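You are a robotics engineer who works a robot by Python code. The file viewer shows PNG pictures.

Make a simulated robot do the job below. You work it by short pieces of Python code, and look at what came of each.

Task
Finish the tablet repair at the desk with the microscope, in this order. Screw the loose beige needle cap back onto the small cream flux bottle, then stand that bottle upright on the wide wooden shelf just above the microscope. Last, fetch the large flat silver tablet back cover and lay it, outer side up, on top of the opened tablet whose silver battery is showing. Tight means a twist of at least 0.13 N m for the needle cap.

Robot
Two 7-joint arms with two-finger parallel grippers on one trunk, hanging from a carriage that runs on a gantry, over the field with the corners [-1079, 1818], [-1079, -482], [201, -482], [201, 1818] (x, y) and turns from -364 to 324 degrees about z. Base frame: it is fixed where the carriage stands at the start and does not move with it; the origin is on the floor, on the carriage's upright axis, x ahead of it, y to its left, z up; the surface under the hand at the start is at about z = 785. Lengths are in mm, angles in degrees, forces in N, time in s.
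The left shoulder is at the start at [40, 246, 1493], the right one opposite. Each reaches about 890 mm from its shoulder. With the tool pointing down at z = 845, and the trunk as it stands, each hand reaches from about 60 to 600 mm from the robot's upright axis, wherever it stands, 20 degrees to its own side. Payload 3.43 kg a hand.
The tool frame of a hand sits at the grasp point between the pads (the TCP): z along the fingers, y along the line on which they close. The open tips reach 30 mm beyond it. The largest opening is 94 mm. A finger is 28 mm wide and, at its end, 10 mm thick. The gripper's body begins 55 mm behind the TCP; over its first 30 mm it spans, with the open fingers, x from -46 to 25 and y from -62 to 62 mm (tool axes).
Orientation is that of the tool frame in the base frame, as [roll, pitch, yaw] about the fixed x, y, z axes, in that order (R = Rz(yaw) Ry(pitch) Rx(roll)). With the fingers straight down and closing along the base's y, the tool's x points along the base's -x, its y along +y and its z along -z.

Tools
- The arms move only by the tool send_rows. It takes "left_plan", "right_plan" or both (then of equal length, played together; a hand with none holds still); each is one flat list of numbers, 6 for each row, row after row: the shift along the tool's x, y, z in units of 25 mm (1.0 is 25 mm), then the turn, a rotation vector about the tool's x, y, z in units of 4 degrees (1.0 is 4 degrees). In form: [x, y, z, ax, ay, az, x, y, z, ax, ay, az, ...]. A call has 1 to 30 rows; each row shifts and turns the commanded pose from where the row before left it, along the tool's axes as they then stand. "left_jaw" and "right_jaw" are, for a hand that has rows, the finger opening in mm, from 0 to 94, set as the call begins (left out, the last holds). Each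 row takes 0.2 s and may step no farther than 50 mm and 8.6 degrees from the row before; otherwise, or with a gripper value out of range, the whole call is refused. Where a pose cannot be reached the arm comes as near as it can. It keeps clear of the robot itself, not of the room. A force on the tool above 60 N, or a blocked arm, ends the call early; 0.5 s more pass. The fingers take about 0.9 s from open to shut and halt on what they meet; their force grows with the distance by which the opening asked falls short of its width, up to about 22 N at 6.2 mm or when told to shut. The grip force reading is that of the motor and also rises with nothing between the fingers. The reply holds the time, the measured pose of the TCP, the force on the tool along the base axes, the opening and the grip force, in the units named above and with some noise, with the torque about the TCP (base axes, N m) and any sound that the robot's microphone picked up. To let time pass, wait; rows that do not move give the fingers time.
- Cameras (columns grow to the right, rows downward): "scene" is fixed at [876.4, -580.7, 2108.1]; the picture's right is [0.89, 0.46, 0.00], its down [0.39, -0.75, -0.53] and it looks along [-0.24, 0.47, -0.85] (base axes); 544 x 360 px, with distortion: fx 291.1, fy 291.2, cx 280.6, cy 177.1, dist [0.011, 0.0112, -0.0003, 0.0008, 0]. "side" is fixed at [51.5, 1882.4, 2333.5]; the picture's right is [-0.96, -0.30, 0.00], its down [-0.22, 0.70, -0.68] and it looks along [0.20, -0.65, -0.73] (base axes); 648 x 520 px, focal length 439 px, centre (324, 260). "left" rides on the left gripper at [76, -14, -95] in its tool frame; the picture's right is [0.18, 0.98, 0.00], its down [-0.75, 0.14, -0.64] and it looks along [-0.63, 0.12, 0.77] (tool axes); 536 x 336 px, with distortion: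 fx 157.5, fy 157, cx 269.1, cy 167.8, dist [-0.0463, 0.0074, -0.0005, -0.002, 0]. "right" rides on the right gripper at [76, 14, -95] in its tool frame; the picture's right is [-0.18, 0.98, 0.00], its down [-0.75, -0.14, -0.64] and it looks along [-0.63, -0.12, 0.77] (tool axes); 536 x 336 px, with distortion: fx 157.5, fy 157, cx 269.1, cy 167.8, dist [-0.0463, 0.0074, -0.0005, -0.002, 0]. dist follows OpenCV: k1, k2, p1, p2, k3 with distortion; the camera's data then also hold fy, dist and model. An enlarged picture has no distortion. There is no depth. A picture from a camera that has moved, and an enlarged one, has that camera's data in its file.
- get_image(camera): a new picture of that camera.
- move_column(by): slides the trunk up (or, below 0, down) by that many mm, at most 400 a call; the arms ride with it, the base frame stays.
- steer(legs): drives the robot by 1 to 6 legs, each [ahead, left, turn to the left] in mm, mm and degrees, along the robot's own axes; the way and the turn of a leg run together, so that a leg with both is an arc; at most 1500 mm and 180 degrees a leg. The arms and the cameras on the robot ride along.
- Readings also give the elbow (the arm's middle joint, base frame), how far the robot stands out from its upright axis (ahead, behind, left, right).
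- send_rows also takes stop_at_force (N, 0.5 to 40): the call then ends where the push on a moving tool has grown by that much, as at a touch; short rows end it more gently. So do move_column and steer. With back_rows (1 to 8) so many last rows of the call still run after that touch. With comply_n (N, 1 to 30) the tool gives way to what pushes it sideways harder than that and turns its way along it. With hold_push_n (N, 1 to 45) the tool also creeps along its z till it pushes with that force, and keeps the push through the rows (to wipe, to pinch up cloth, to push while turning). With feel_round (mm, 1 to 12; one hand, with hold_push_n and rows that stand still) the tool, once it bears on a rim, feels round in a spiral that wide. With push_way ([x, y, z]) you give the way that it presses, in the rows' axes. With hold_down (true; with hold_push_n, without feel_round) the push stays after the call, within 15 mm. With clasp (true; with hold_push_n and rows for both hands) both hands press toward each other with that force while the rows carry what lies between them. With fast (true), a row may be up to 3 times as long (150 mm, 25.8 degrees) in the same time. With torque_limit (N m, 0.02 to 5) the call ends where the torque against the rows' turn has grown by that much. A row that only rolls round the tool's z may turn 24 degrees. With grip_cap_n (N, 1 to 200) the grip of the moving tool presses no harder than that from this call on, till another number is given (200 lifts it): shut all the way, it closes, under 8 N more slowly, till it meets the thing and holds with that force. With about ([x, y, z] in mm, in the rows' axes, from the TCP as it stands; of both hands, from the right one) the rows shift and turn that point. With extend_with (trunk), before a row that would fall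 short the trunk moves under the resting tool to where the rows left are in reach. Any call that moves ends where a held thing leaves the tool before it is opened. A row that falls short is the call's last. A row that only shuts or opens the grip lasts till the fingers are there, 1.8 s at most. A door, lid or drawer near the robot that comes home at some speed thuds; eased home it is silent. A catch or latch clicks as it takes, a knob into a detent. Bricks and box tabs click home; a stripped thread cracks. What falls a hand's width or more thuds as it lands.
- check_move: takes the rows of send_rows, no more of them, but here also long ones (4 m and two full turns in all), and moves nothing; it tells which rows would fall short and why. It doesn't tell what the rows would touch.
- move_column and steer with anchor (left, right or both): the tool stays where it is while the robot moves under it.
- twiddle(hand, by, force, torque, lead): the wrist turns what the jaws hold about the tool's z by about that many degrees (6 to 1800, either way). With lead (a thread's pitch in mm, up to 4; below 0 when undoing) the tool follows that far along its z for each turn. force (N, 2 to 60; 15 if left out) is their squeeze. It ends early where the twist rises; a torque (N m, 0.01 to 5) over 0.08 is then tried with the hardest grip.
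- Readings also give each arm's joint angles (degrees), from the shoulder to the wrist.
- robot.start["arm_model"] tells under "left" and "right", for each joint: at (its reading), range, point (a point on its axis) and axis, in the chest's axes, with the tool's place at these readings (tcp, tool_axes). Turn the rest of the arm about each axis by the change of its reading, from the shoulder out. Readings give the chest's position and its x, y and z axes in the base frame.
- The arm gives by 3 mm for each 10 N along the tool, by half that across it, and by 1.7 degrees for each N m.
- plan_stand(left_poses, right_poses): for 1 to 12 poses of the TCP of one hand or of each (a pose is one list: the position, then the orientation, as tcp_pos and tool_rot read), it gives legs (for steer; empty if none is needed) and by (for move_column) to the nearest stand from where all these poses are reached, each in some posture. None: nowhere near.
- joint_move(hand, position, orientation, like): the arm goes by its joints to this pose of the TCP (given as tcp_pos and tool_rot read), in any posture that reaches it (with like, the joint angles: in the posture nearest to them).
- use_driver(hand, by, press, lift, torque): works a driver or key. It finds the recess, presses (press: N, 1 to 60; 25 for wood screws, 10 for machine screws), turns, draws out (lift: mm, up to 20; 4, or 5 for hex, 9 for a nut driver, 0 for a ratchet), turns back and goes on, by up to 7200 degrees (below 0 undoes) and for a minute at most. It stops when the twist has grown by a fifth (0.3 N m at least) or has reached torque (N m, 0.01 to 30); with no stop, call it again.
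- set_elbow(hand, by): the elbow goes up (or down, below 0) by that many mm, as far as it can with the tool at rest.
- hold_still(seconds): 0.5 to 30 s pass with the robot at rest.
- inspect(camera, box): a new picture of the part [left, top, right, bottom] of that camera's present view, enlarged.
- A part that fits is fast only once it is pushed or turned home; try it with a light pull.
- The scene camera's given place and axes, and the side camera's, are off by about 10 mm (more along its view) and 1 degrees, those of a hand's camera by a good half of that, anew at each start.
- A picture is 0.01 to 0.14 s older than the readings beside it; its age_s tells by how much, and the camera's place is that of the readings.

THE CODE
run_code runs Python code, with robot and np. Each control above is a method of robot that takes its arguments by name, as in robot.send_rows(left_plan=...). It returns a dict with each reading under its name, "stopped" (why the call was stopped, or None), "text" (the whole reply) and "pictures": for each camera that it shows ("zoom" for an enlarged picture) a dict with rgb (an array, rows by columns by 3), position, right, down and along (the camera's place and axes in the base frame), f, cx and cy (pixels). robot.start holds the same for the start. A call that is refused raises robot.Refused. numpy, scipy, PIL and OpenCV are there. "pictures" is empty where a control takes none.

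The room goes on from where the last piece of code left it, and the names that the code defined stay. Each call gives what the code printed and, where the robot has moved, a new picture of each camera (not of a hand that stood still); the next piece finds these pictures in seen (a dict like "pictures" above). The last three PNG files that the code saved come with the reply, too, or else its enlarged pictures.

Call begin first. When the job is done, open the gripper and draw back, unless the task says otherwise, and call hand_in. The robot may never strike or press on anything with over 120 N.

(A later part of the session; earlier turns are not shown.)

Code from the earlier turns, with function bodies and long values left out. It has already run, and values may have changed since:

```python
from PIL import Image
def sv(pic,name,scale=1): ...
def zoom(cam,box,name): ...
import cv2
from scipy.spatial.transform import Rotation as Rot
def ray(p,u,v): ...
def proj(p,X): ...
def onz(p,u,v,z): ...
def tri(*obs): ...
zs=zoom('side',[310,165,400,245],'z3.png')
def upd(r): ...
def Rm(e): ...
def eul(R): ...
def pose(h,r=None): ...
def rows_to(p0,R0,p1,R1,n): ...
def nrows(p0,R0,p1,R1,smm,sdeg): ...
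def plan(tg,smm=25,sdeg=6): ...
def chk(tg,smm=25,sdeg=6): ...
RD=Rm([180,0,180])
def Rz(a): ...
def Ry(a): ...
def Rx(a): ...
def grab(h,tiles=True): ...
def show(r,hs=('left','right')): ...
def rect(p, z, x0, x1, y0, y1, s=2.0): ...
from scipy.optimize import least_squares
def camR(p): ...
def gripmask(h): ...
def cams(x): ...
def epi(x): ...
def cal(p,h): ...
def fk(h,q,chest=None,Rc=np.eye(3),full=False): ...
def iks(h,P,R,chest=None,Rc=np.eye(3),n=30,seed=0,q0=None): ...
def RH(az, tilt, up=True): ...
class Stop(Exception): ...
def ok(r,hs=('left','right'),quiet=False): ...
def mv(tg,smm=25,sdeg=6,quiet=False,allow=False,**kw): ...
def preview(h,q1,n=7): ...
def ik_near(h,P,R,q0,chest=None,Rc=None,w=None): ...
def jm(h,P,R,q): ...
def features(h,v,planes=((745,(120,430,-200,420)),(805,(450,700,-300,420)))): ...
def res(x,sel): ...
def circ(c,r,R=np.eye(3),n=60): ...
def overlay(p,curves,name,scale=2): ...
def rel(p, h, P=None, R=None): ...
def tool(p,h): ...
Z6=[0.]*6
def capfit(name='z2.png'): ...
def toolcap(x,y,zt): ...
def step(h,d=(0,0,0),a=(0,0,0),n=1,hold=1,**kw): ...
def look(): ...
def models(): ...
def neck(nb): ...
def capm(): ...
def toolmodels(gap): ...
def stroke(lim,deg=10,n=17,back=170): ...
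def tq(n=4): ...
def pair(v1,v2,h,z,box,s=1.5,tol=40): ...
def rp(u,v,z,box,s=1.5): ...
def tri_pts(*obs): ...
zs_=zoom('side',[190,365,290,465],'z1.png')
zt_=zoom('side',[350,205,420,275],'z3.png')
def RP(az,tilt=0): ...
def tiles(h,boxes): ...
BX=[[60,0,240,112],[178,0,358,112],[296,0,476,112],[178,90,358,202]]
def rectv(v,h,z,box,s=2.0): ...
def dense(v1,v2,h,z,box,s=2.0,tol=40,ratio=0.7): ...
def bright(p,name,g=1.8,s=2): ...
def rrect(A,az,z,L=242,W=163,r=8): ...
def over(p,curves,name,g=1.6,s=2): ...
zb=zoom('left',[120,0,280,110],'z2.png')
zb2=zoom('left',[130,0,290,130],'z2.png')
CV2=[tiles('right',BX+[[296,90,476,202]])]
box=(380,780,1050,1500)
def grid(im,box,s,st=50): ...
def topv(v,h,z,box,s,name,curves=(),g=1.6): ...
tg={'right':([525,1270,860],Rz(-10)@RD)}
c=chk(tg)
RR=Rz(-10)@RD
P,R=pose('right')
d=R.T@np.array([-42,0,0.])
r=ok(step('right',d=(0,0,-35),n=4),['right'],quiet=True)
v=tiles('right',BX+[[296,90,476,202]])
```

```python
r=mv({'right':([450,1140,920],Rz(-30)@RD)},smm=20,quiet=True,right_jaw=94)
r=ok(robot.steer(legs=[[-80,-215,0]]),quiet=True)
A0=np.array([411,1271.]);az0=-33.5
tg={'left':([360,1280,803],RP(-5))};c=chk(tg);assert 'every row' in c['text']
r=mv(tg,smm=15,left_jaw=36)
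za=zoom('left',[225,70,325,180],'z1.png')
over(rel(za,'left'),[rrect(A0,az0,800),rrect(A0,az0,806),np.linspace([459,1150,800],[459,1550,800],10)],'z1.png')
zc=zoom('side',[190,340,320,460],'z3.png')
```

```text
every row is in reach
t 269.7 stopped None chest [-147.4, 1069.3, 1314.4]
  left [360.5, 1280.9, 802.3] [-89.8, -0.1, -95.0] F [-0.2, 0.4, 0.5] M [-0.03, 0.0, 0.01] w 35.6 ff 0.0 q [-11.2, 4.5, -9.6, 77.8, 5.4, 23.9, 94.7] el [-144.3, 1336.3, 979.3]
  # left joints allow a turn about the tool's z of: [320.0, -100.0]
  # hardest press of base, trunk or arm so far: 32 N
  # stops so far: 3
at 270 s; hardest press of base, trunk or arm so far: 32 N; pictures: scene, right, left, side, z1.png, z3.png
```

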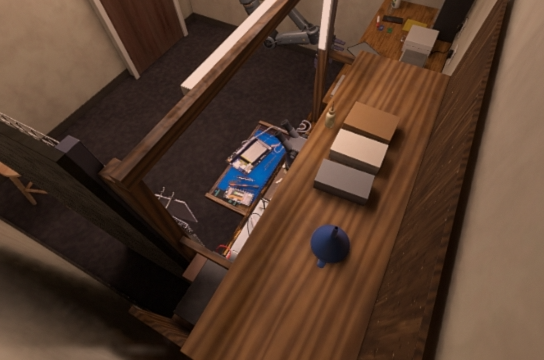

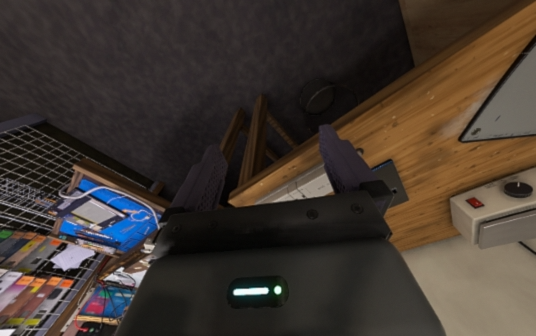

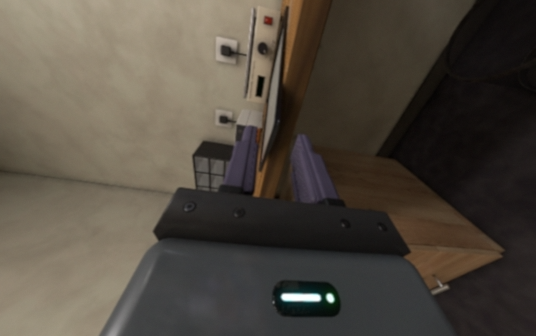

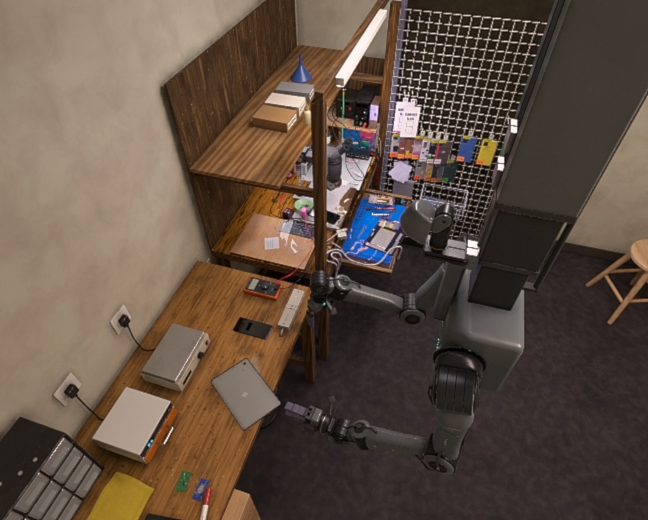

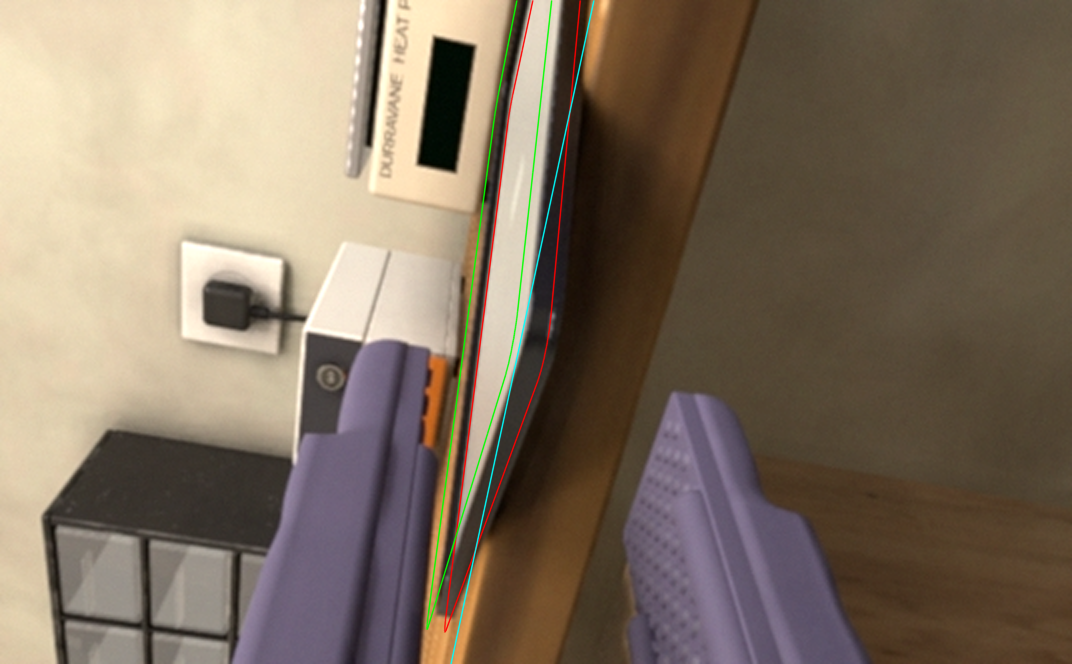

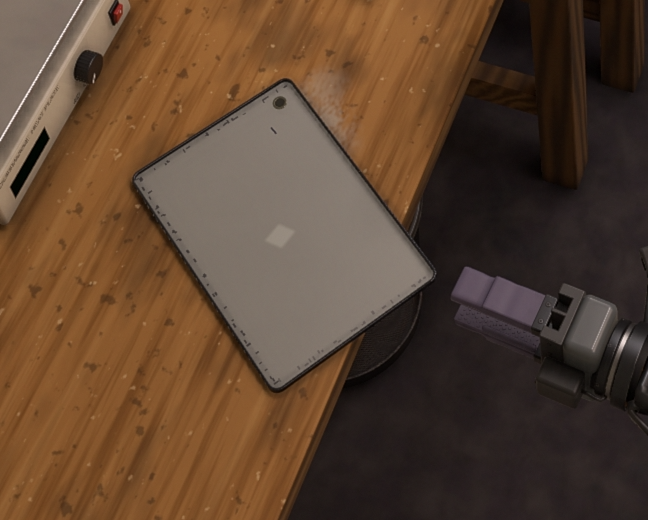

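```python
obs=[(zt_,(513,158),(132.8,106.8,730)),(zt_,(303,86),(294,75.2,730)),(zt_,(162,290),(339.6,312.4,730)),(zt_,(383,377),(180.4,344.4,728)),(zs,(250,184),(499.6,128,883.5)),(zs,(308,138),(475.8,40.1,870.5)),(zs_,(290,88),(616.2,1241.9,803)),(zs_,(491,303),(414.7,1345.7,805)),(zs_,(290,461),(501.8,1483.5,805))]
def scal(p,xs):
    R2=Rot.from_rotvec(np.radians(xs[3:])).as_matrix()@camR(p)
    return {**p,'position':np.array(p['position'])+xs[:3],'right':R2[:,0],'down':R2[:,1],'along':R2[:,2]}
def rs(xs):
    out=[]
    for p,uv,X_ in obs:
        o,d=ray(scal(p,xs),*uv);v=np.array(X_)-o;out+=list(v-d*(v@d))
    return np.r_[np.array(out)/1.5,xs[:3]/12,xs[3:]/1.0]
o=least_squares(rs,np.zeros(6));XS=o.x;print(XS,np.linalg.norm(o.fun[:-6].reshape(-1,3),axis=1)*1.5)
def sidetop(name,z=805,box=(330,780,1050,1600),curves=(),zb=[170,335,320,480],s=1.6):
    p=robot.inspect(camera='side',box=zb)['pictures']['zoom']
    im=grid(np.clip(rect(scal(p,XS),z,*box,s)*1.4,0,255).astype(np.uint8),box,s)
    for i,c in enumerate(curves):
        c=np.array(c);uv=np.stack([(box[3]-c[:,1])*s,(box[1]-c[:,0])*s],1)
        cv2.polylines(im,[np.round(uv*8).astype(np.int32)],False,[(255,0,0),(0,255,255),(255,0,255)][i%3],1,cv2.LINE_AA,3)
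    Image.fromarray(im).save(name);return p
sidetop('z2.png',curves=[rrect(A0,az0,805)])
r=mv({'left':([418,1276,801],RP(-5))},smm=8,stop_at_force=3)
za=zoom('left',[225,90,325,200],'z1.png')
over(tool(za,'left'),[np.array([[14,s_,-30],[14,s_,30]]) for s_ in (-3,3)],'z1.png')
sidetop('z3.png',curves=[rrect(A0,az0,805)]);
```

```text
[-11.1   6.4  -0.3   0.5  -0.3   0.3] [0.5 0.7 1.4 2.1 1.7 0.6 0.2 1.4 1.6]
t 272.4 stopped None chest [-147.2, 1069.3, 1314.4]
  left [418.0, 1274.9, 802.9] [-89.8, -0.1, -95.0] F [0.4, 0.8, 0.8] M [-0.03, 0.02, 0.03] w 35.6 ff 0.1 q [-1.7, 2.9, -9.2, 68.5, 4.3, 23.6, 94.4] el [-89.2, 1328.2, 975.7]
  # left joints allow a turn about the tool's z of: [350.0, -100.0]
  # hardest press of base, trunk or arm so far: 32 N
  # stops so far: 3
at 272 s; hardest press of base, trunk or arm so far: 32 N; pictures: scene, left, side, z2.png, z1.png, z3.png
```

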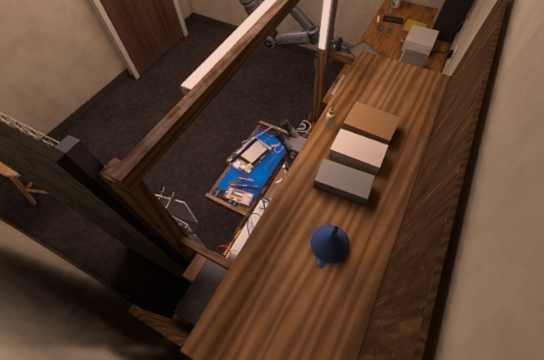

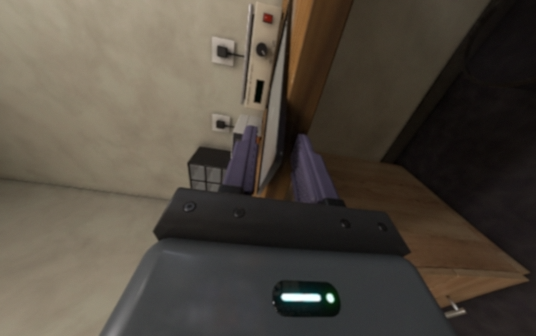

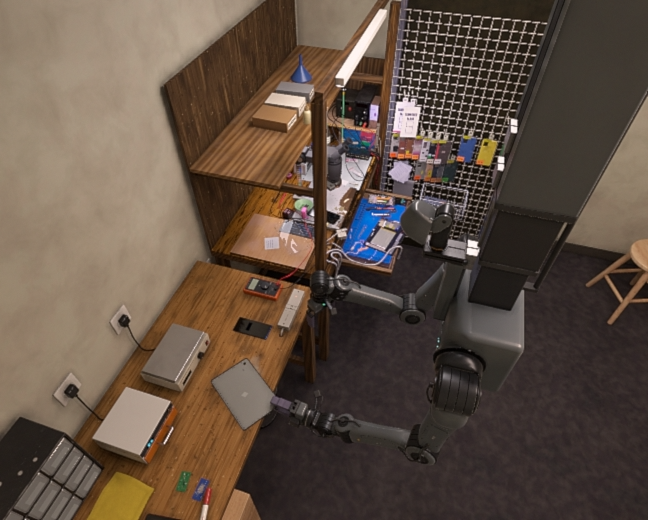

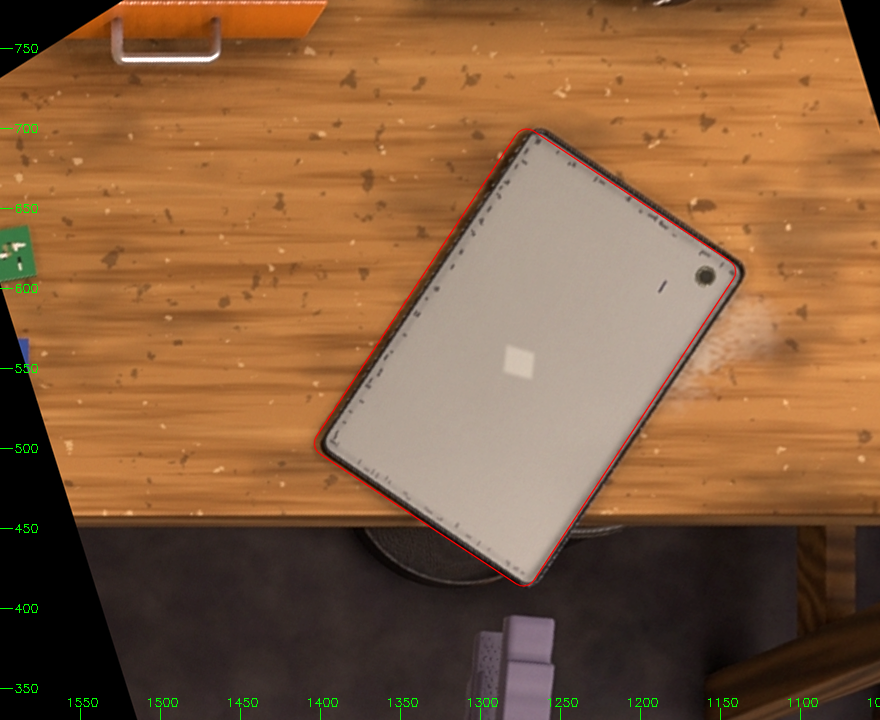

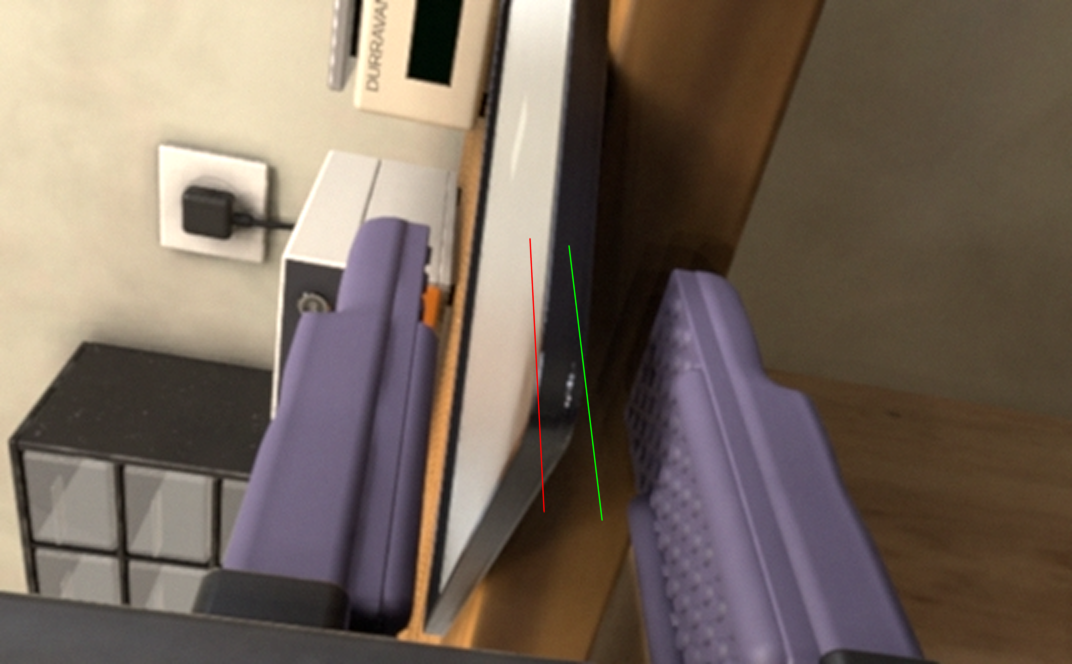

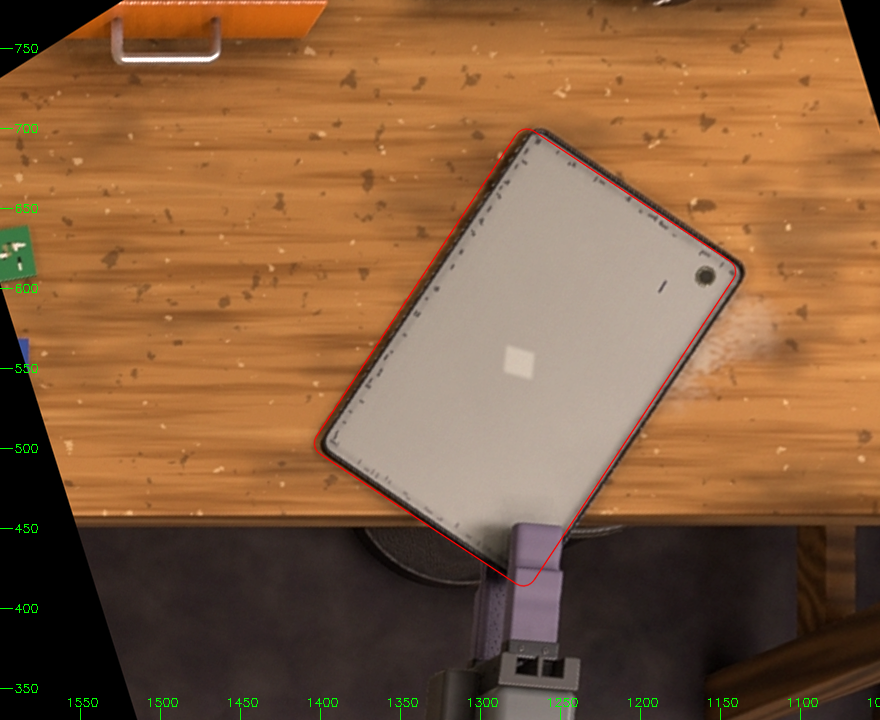

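```python
r=ok(robot.send_rows(left_plan=Z6*3,left_jaw=14),['left'],quiet=True)
r=ok(robot.send_rows(left_plan=Z6*8,left_jaw=0,grip_cap_n=7),['left'])
r=ok(robot.send_rows(left_plan=Z6*4,left_jaw=0,grip_cap_n=200),['left'])
za=zoom('left',[225,20,345,200],'z1.png');bright(za,'z1.png',1.6,1.5)
r=ok(step('left',d=(0,-16,0),n=8,hold=5),['left'])
zb=zoom('left',[225,20,345,200],'z2.png');bright(zb,'z2.png',1.6,1.5)
sidetop('z3.png',curves=[rrect(A0,az0,805)]);
```

```text
t 275.9 stopped None chest [-147.3, 1069.4, 1314.4]
  left [417.9, 1275.4, 803.0] [-90.1, 0.4, -95.0] F [-0.5, -1.2, 1.3] M [-0.02, 0.0, -0.02] w 10.0 ff 11.9 q [-1.8, 3.0, -9.3, 68.7, 4.4, 23.2, 94.1] el [-89.2, 1328.2, 975.7]
  # left_mean force: [-0.22, -0.05, 0.9]
  # right_mean force: [-0.05, 0.04, -0.02]
  # left joints allow a turn about the tool's z of: [350.0, -100.0]
  # hardest press of base, trunk or arm so far: 32 N
  # stops so far: 3
t 276.8 stopped None chest [-147.3, 1069.4, 1314.4]
  left [417.9, 1275.4, 803.0] [-90.1, 0.4, -95.0] F [1.0, 0.6, -0.3] M [-0.01, 0.0, -0.03] w 9.7 ff 22.0 q [-1.8, 3.0, -9.3, 68.7, 4.4, 23.2, 94.1] el [-89.2, 1328.2, 975.7]
  # left_mean force: [0.04, 0.17, 0.74]
  # right_mean force: [-0.04, -0.28, 0.36]
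  # left joints allow a turn about the tool's z of: [350.0, -100.0]
  # hardest press of base, trunk or arm so far: 32 N
  # stops so far: 3
t 279.5 stopped None chest [-147.4, 1069.3, 1314.4]
  left [417.9, 1276.1, 817.9] [-90.2, 0.3, -95.0] F [-0.3, -0.8, -0.4] M [-0.02, 0.07, -0.02] w 9.7 ff 21.8 q [-3.2, 3.3, -9.2, 73.0, 4.2, 20.3, 93.9] el [-96.8, 1328.6, 976.2]
  # left_mean force: [-0.04, 0.03, -0.88]
  # right_mean force: [-0.13, -0.16, -0.1]
  # left joints allow a turn about the tool's z of: [340.0, -100.0]
  # hardest press of base, trunk or arm so far: 32 N
  # stops so far: 3
at 280 s; hardest press of base, trunk or arm so far: 32 N; pictures: scene, left, side, z1.png, z2.png, z3.png
```

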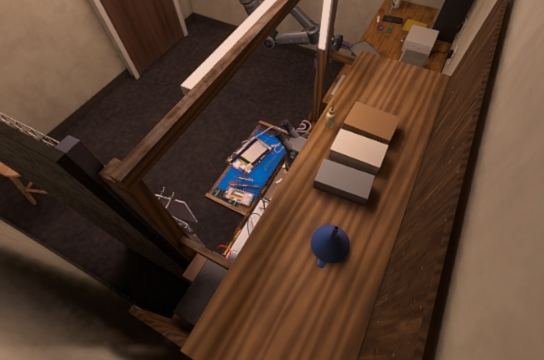

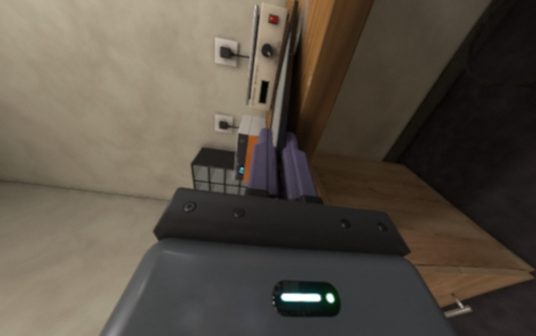

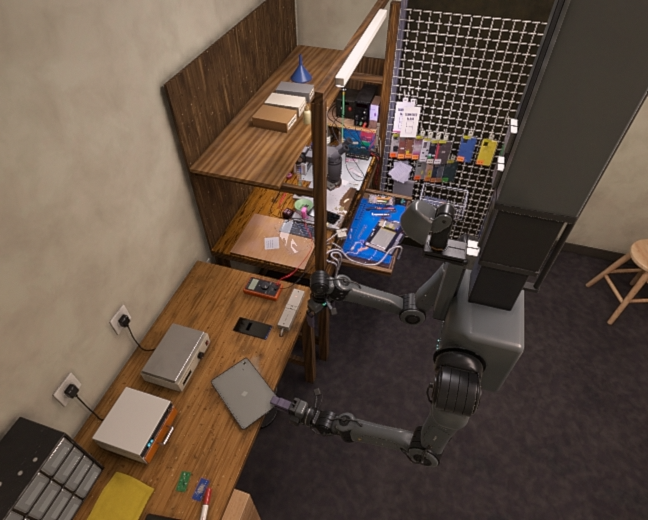

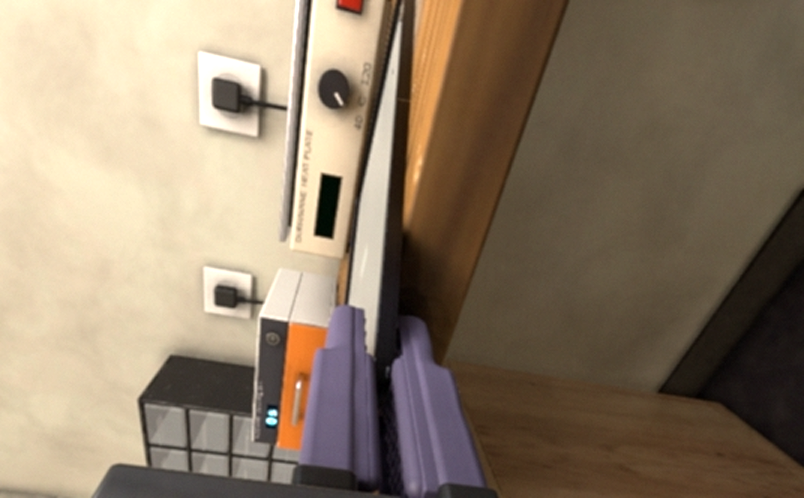

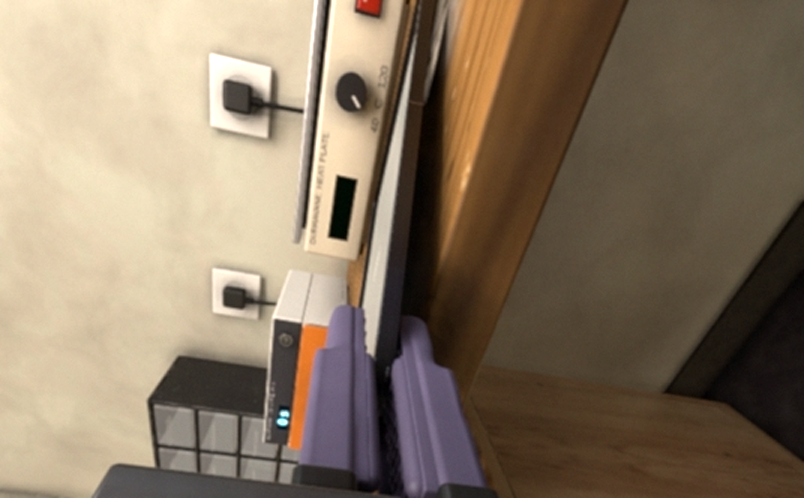

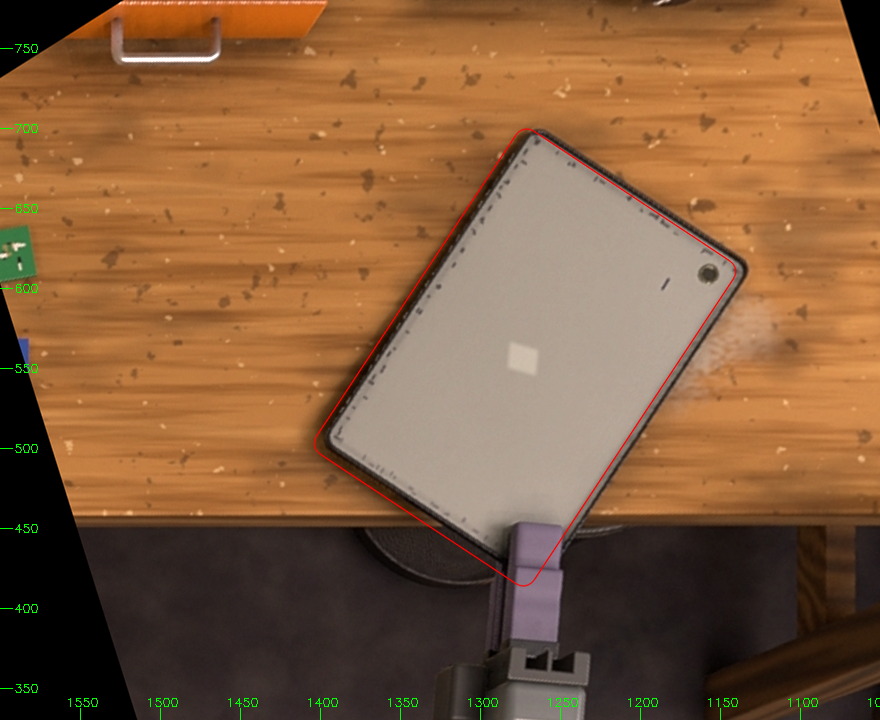

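```python
r=ok(step('left',d=(0,9,0),n=3,hold=1),['left'],quiet=True)
r=ok(robot.steer(legs=[[0,0,0]]),quiet=True) if False else None
tg={'left':([412,1142,808],RP(29.3))};c=chk(tg,smm=8,sdeg=2);assert 'every row' in c['text']
r=mv(tg,smm=8,sdeg=2,stop_at_force=5)
sidetop('z3.png',curves=[rrect((408,1135),0,805)],zb=[170,320,330,480]);
```

```text
left hand would fall short: row 16, 17, 18 (row 16: the arm would meet the robot's body; short by 7.0 mm and 2.0 degrees; another posture of the arm reaches the last pose; with extend_with the robot looks for a place from which the rows are in reach)
Traceback (most recent call last):
  File "code72", line 3, in <module>
    tg={'left':([412,1142,808],RP(29.3))};c=chk(tg,smm=8,sdeg=2);assert 'every row' in c['text']
                                                                        ^^^^^^^^^^^^^^^^^^^^^^^^
AssertionError
at 281 s; hardest press of base, trunk or arm so far: 32 N; pictures: scene, left, side
```

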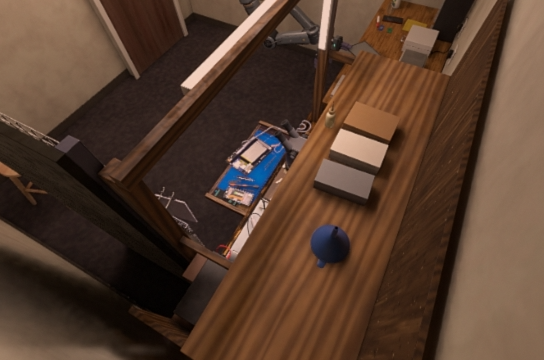

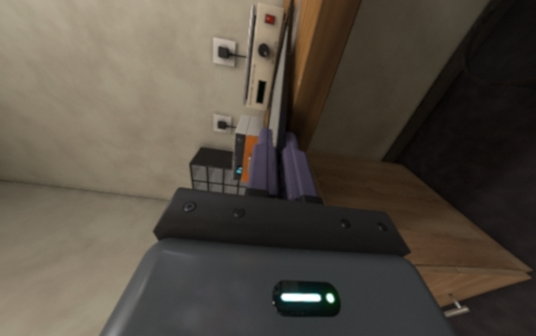

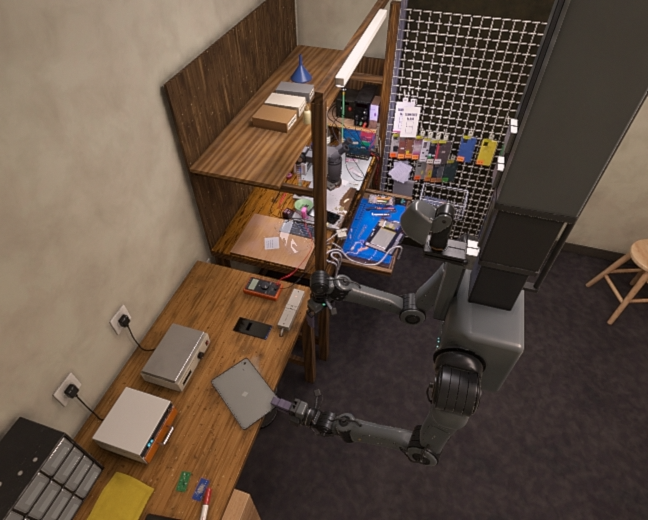

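```python
tg={'right':([290,830,870],Rz(-30)@RD)};c=chk(tg);assert 'every row' in c['text']
r=mv(tg,smm=20)
r=ok(robot.steer(legs=[[0,-90,0]],anchor='left'))
tg={'left':([412,1142,808],RP(29.3))};c=chk(tg,smm=8,sdeg=2);assert 'every row' in c['text']
r=mv(tg,smm=8,sdeg=2,stop_at_force=5)
sidetop('z3.png',curves=[rrect((408,1135),0,805)],zb=[170,320,330,480]);
```

```text
every row is in reach
t 282.4 stopped None chest [-147.5, 1069.4, 1314.4]
  right [289.7, 832.8, 870.5] [-179.9, 0.0, 150.0] F [-0.2, -0.5, 1.0] M [-0.01, -0.03, 0.01] w 93.7 ff 0.0 q [2.1, -2.7, 2.6, 106.0, -8.7, -108.2, 36.2] el [-60.4, 835.4, 974.0]
  # right joints allow a turn about the tool's z of: [170.0, -10.0]
  # hardest press of base, trunk or arm so far: 32 N
  # stops so far: 3
t 284.9 stopped None chest [-145.6, 979.4, 1314.5]
  left [416.3, 1276.7, 810.9] [-90.1, 0.3, -95.0] F [-0.2, 1.3, -0.5] M [-0.03, -0.03, -0.01] w 9.7 ff 21.6 q [-2.6, 11.1, -5.1, 69.8, 0.2, 23.6, 100.6] el [-91.4, 1287.5, 982.5]
  right [291.4, 743.6, 869.3] [-179.9, 0.1, 150.1] F [0.1, -0.3, 0.6] M [0.02, 0.0, 0.04] w 93.7 ff 0.0 q [2.2, -2.6, 2.6, 106.0, -8.7, -108.3, 36.2] el [-56.5, 751.5, 979.3]
  # hardest press of base, trunk or arm so far: 32 N
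  # stops so far: 3
every row is in reach
t 293.0 stopped None chest [-145.7, 979.1, 1314.1]
  left [412.3, 1139.8, 807.6] [-90.0, 0.2, -60.5] F [0.4, -0.3, 0.1] M [0.02, -0.01, -0.01] w 9.7 ff 21.7 q [26.3, -10.6, -78.3, 15.9, 78.5, -26.2, 147.3] el [44.9, 1136.1, 1024.4]
  # left joints allow a turn about the tool's z of: [360.0, 0.0]
  # hardest press of base, trunk or arm so far: 32 N
  # stops so far: 3
at 293 s; hardest press of base, trunk or arm so far: 32 N; pictures: scene, right, left, side, z3.png
```

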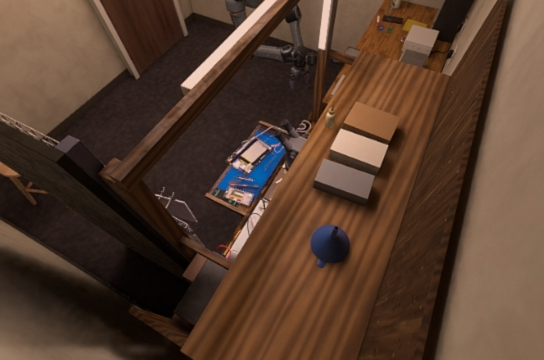

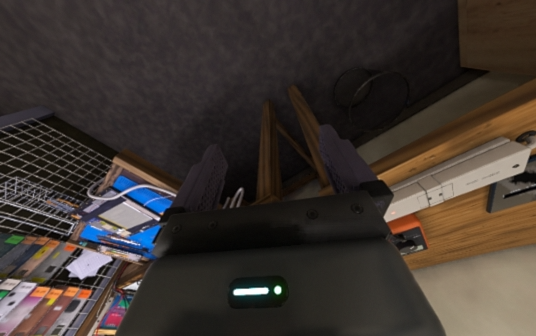

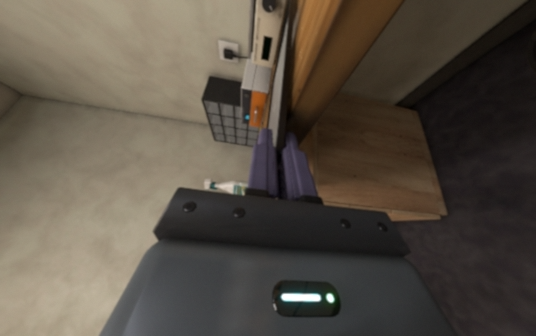

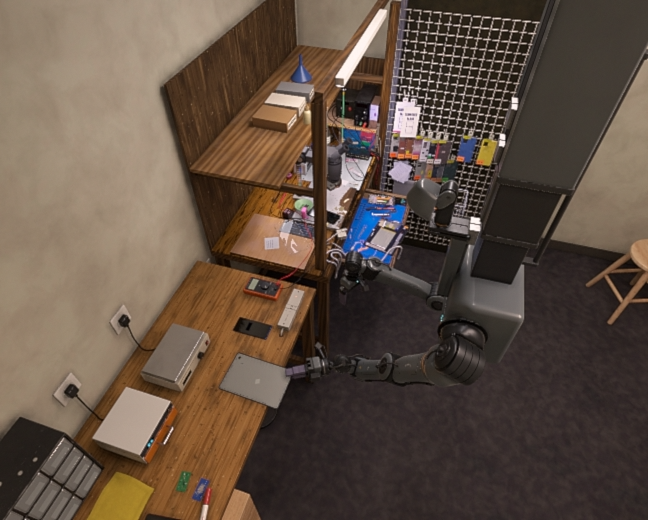

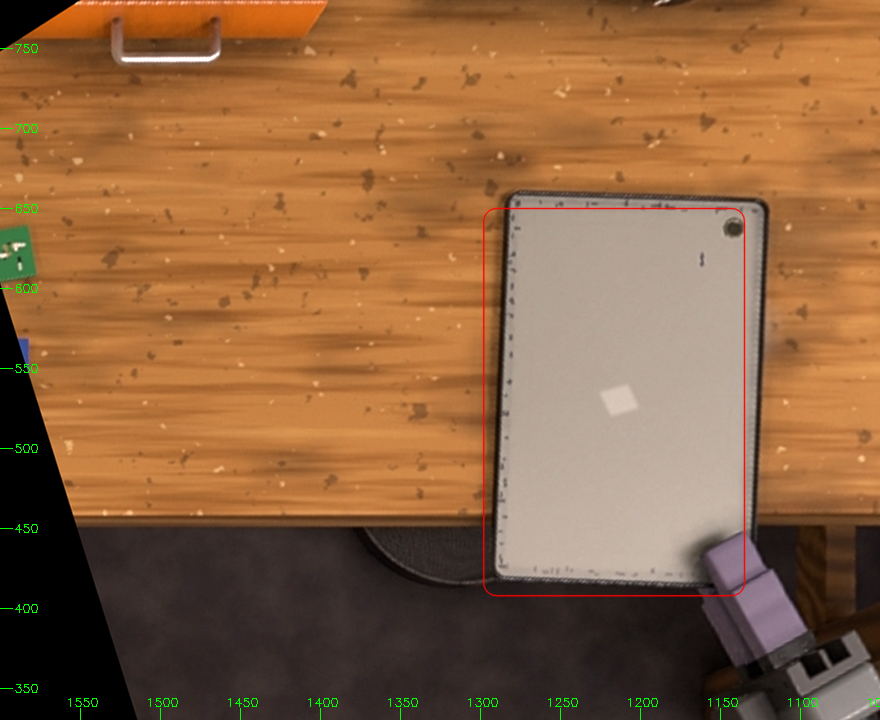

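```python
P,R=pose('left')
r=mv({'left':(P+[-6,0,-5.5],None)},smm=3,quiet=True)
ok(step('left',hold=5,left_jaw=36),['left'],quiet=True)
r=ok(step('left',d=(0,0,-60),n=6),['left'])
r=ok(robot.move_column(by=-40,anchor='both'),quiet=True)
tg={'left':([330,1250,803],RP(0))};c=chk(tg);assert 'every row' in c['text']
r=mv(tg,smm=15,sdeg=4)
sidetop('z3.png',curves=[rrect((406,1130),-2,805)],zb=[170,320,330,480]);
```

```text
t 297.9 stopped None chest [-145.7, 979.1, 1314.5]
  left [359.4, 1113.7, 801.1] [-89.8, 0.1, -60.7] F [0.3, 0.3, -0.4] M [0.01, -0.04, -0.01] w 35.5 ff 0.1 q [37.9, -5.7, -146.3, 29.5, 84.0, -93.5, 161.9] el [78.3, 1175.2, 1034.8]
  # left hand out of reach, approached as far as the arm can: row 6 (row 6: joint 3, 5 at its end (1 is at the shoulder); short by 6.0 mm and 0.0 degrees)
  # left joints allow a turn about the tool's z of: [330.0, -10.0]
  # hardest press of base, trunk or arm so far: 32 N
  # stops so far: 3
left hand would fall short: row 1, 2, 3, 4, 5, 6 (row 1: joint 3, 5 at its end (1 is at the shoulder); short by 22.0 mm and 5.0 degrees; another posture of the arm reaches the last pose; with extend_with the robot looks for a place from which the rows are in reach)
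Traceback (most recent call last):
  File "code74", line 6, in <module>
    tg={'left':([330,1250,803],RP(0))};c=chk(tg);assert 'every row' in c['text']
                                                        ^^^^^^^^^^^^^^^^^^^^^^^^
AssertionError
at 299 s; hardest press of base, trunk or arm so far: 32 N; pictures: scene, left, side
```

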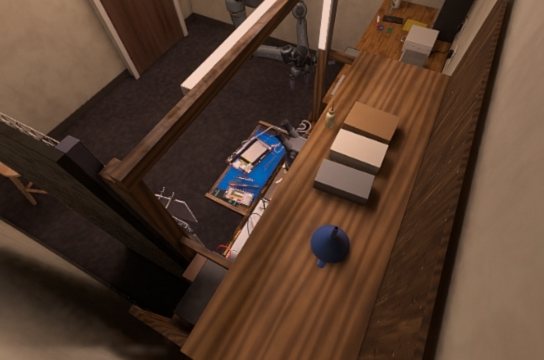

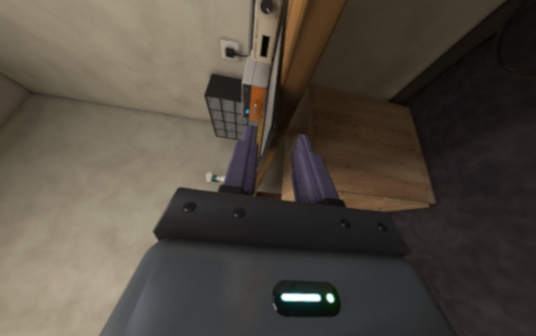

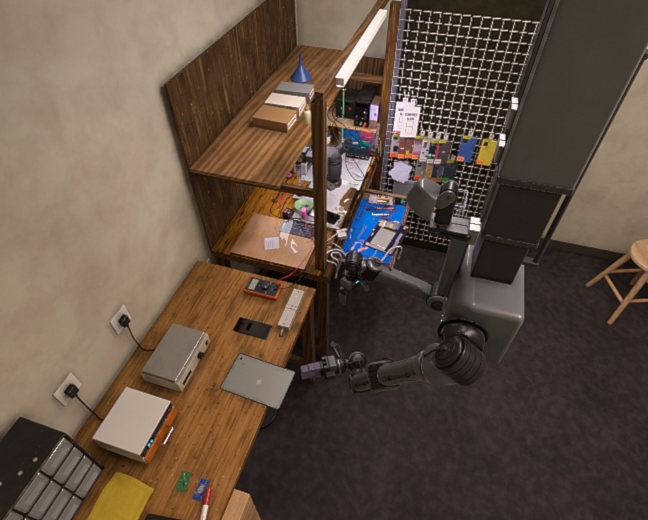

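```python
r=ok(robot.steer(legs=[[-200,0,0]]))
ch=np.array(r['chest position'])
PtL=ch+[500,260,-480]
qL,e=ik_near('left',PtL,RP(-10),[-10,5,-8,85,0,15,95]);print(qL,e);preview('left',qL)
for chest in ([-90,1000,1270],[-60,960,1270],[-120,950,1240]):
    print(chest)
    for Pp,az in [([415,1288,803],-52),([415,1260,803],-6),([415,1240,803],40)]:
        q,e=ik_near('left',np.array(Pp),RP(az),[0,10,-8,75,az,20,95],chest=chest);print('  ',az,q,round(e,2))
```

```text
t 300.8 stopped None chest [-346.8, 977.4, 1314.5]
  left [160.9, 1111.3, 800.4] [-89.8, 0.1, -60.8] F [-0.4, 0.8, -0.2] M [0.02, -0.03, 0.03] w 35.5 ff 0.0 q [37.8, -5.7, -145.9, 29.4, 83.3, -93.1, 162.4] el [-121.4, 1172.8, 1032.9]
  right [91.4, 740.1, 871.0] [179.9, 0.0, 149.9] F [1.0, -0.4, -0.2] M [-0.01, -0.02, 0.03] w 93.7 ff 0.0 q [2.2, -2.6, 2.6, 106.0, -8.7, -108.3, 36.2] el [-262.4, 747.9, 979.9]
  # hardest press of base, trunk or arm so far: 32 N
  # stops so far: 3
[-14.7  11.4  -4.3  85.9  -3.3  20.3  98.7] 0.0015644745473844207
   tcp [ 159. 1112.  800.] cam [113. 999. 799.] wrist [  -7. 1019.  799.] el [-123. 1174. 1034.]
   tcp [ 100. 1065.  714.] cam [ 46. 957. 726.] wrist [-61. 986. 777.] el [-159. 1182. 1012.]
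   tcp [  62. 1007.  663.] cam [ -2. 912. 702.] wrist [-83. 963. 778.] el [-195. 1194.  995.]
   tcp [ 64. 968. 655.] cam [ -8. 894. 719.] wrist [-70. 972. 789.] el [-232. 1211.  983.]
   tcp [106. 989. 686.] cam [ 21. 934. 753.] wrist [ -41. 1028.  800.] el [-272. 1233.  976.]
   tcp [ 151. 1087.  745.] cam [  50. 1037.  790.] wrist [ -21. 1133.  810.] el [-316. 1260.  976.]
   tcp [ 153. 1237.  834.] cam [  46. 1179.  835.] wrist [ -34. 1270.  835.] el [-363. 1288.  985.]
[-90, 1000, 1270]
   -52 [  8.   31.2  -7.6  58.6 -56.8  40.5  88.3] 0.01
   -6 [-15.3   8.1  -3.   88.7  -1.4  17.2  96.6] 0.0
   40 [ -2.5 -15.9 -11.   71.9  53.7  23.3  94. ] 0.0
[-60, 960, 1270]
   -52 [  4.5  35.7  -6.7  59.  -58.3  45.5  87.8] 0.01
   -6 [-20.   11.3   0.9  91.4  -3.4  19.4  99.8] 0.0
   40 [ -8.6 -11.  -11.4  79.8  52.3  19.9  95.1] 0.0
[-120, 950, 1240]
   -52 [ 15.8  36.9 -12.8  52.2 -57.7  46.1  91.6] 0.02
   -6 [-12.   12.5   1.   89.6  -4.8  13.4 101.4] 0.0
   40 [ -0.4 -10.4 -10.1  77.4  51.1  15.   92.1] 0.0
at 301 s; hardest press of base, trunk or arm so far: 32 N; pictures: scene, right, left, side
```

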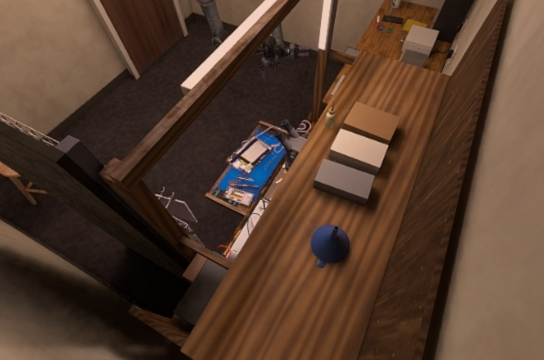

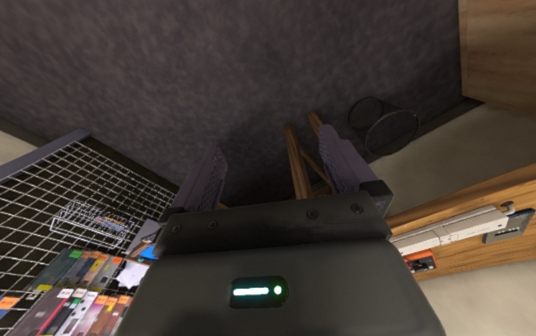

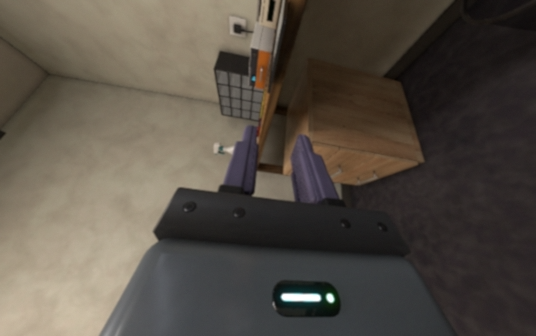

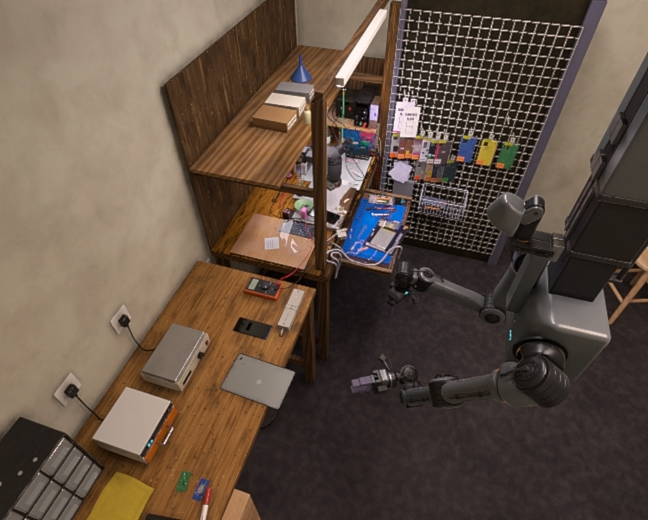

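```python
r=jm('left',PtL,RP(-10),qL)
ch=np.array(r['chest position'])
tg={'right':(ch+[330,-240,-520],Rz(-30)@RD)};c=chk(tg);assert 'every row' in c['text']
r=mv(tg,smm=20)
r=ok(robot.move_column(by=-45),quiet=True)
tg={'left':([110,1330,803],RP(-35))};c=chk(tg);assert 'every row' in c['text']
r=mv(tg,smm=20,quiet=True)
r=ok(robot.steer(legs=[[250,-10,0]]))
sidetop('z3.png',curves=[rrect((406,1130),-2,805)],zb=[170,320,330,480]);
```

```text
t 305.6 stopped None chest [-347.3, 977.4, 1314.4]
  left [153.8, 1237.9, 833.7] [-89.9, -0.2, -100.1] F [0.1, 0.2, 0.5] M [0.01, 0.01, 0.01] w 35.5 ff 0.1 q [-14.7, 10.9, -3.5, 85.8, -4.4, 20.5, 98.2] el [-361.2, 1287.2, 985.9]
  # hardest press of base, trunk or arm so far: 32 N
  # stops so far: 3
every row is in reach
t 307.4 stopped None chest [-346.8, 978.2, 1314.0]
  right [-17.2, 737.3, 794.5] [179.9, 0.0, 149.9] F [-0.7, -0.3, -0.3] M [-0.02, 0.01, -0.03] w 93.7 ff 0.1 q [-17.8, -1.6, 2.3, 113.1, -8.7, -95.2, 36.5] el [-381.8, 739.6, 980.1]
  # right joints allow a turn about the tool's z of: [190.0, -120.0]
  # hardest press of base, trunk or arm so far: 32 N
  # stops so far: 3
every row is in reach
t 312.2 stopped None chest [-99.3, 969.4, 1269.6]
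  left [360.1, 1321.6, 803.1] [-90.1, 0.0, -125.0] F [0.7, -0.4, 1.4] M [0.0, 0.02, 0.0] w 35.5 ff 0.0 q [-14.1, 34.6, -1.7, 78.4, -26.2, 39.8, 107.7] el [-99.2, 1406.9, 990.5]
  right [231.2, 727.7, 749.6] [179.9, 0.0, 149.8] F [0.1, 0.8, 0.3] M [-0.01, 0.02, 0.0] w 93.7 ff 0.0 q [-17.8, -1.6, 2.3, 113.1, -8.6, -95.3, 36.4] el [-133.2, 731.2, 938.0]
  # hardest press of base, trunk or arm so far: 32 N
  # stops so far: 3
at 312 s; hardest press of base, trunk or arm so far: 32 N; pictures: scene, right, left, side, z3.png
```

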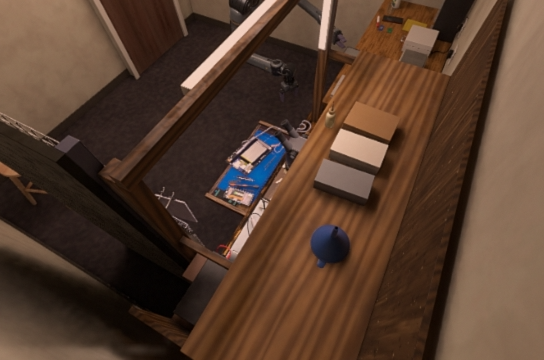

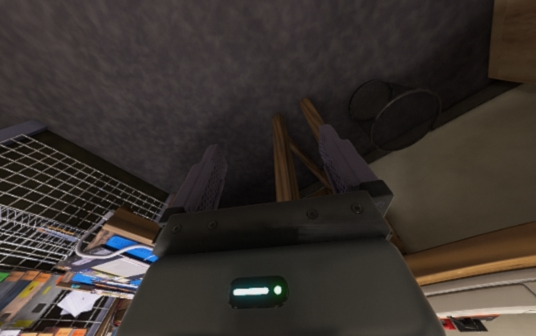

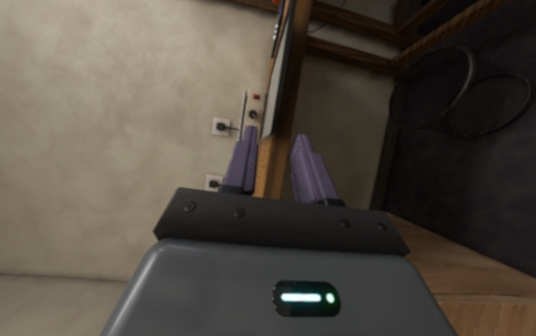

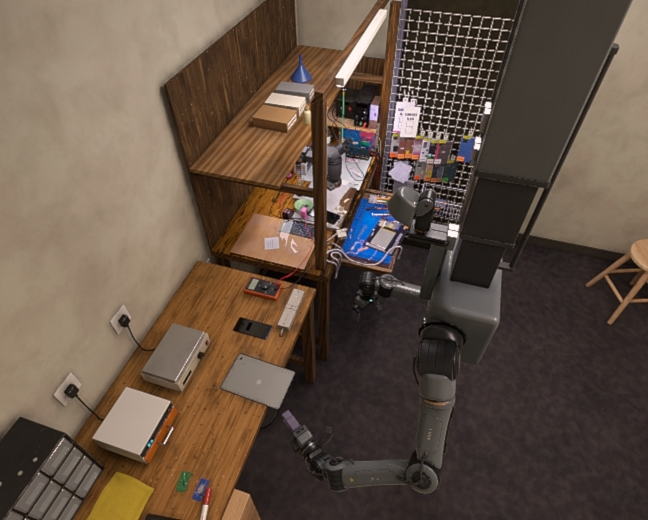

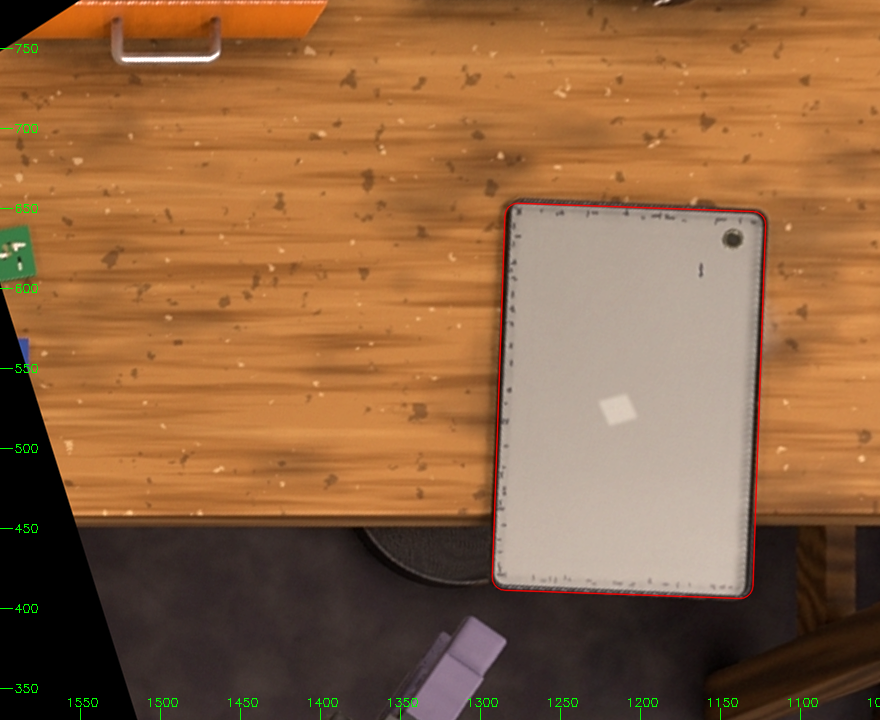

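```python
R2=RP(-50);G2=np.array([410.5,1294,802.])
tg={'left':(G2-50*R2[:,2],R2)};c=chk(tg);assert 'every row' in c['text']
r=mv(tg,smm=10,sdeg=3,quiet=True,stop_at_force=3)
r=mv({'left':(G2,R2)},smm=8,stop_at_force=3)
za=zoom('left',[225,90,325,200],'z1.png')
over(tool(za,'left'),[np.array([[x_,s_,0],[x_,s_,30]]) for s_ in (-3,3) for x_ in (0,14)],'z1.png')
sidetop('z3.png',curves=[rrect((406,1130),-2,805)],zb=[170,320,330,480]);
c=chk({'left':([417,1262,806],RP(42))},smm=8,sdeg=3.1)
```

```text
every row is in reach
t 316.4 stopped None chest [-99.2, 969.4, 1269.6]
  left [410.0, 1293.7, 802.5] [-89.9, -0.2, -139.9] F [-0.2, 0.6, 0.8] M [0.04, -0.01, 0.01] w 35.5 ff 0.0 q [8.1, 39.7, -20.9, 60.6, -36.5, 50.5, 104.2] el [6.9, 1425.4, 1007.7]
  # left joints allow a turn about the tool's z of: [360.0, -100.0]
  # hardest press of base, trunk or arm so far: 32 N
  # stops so far: 3
every row is in reach
at 316 s; hardest press of base, trunk or arm so far: 32 N; pictures: scene, left, side, z1.png, z3.png
```

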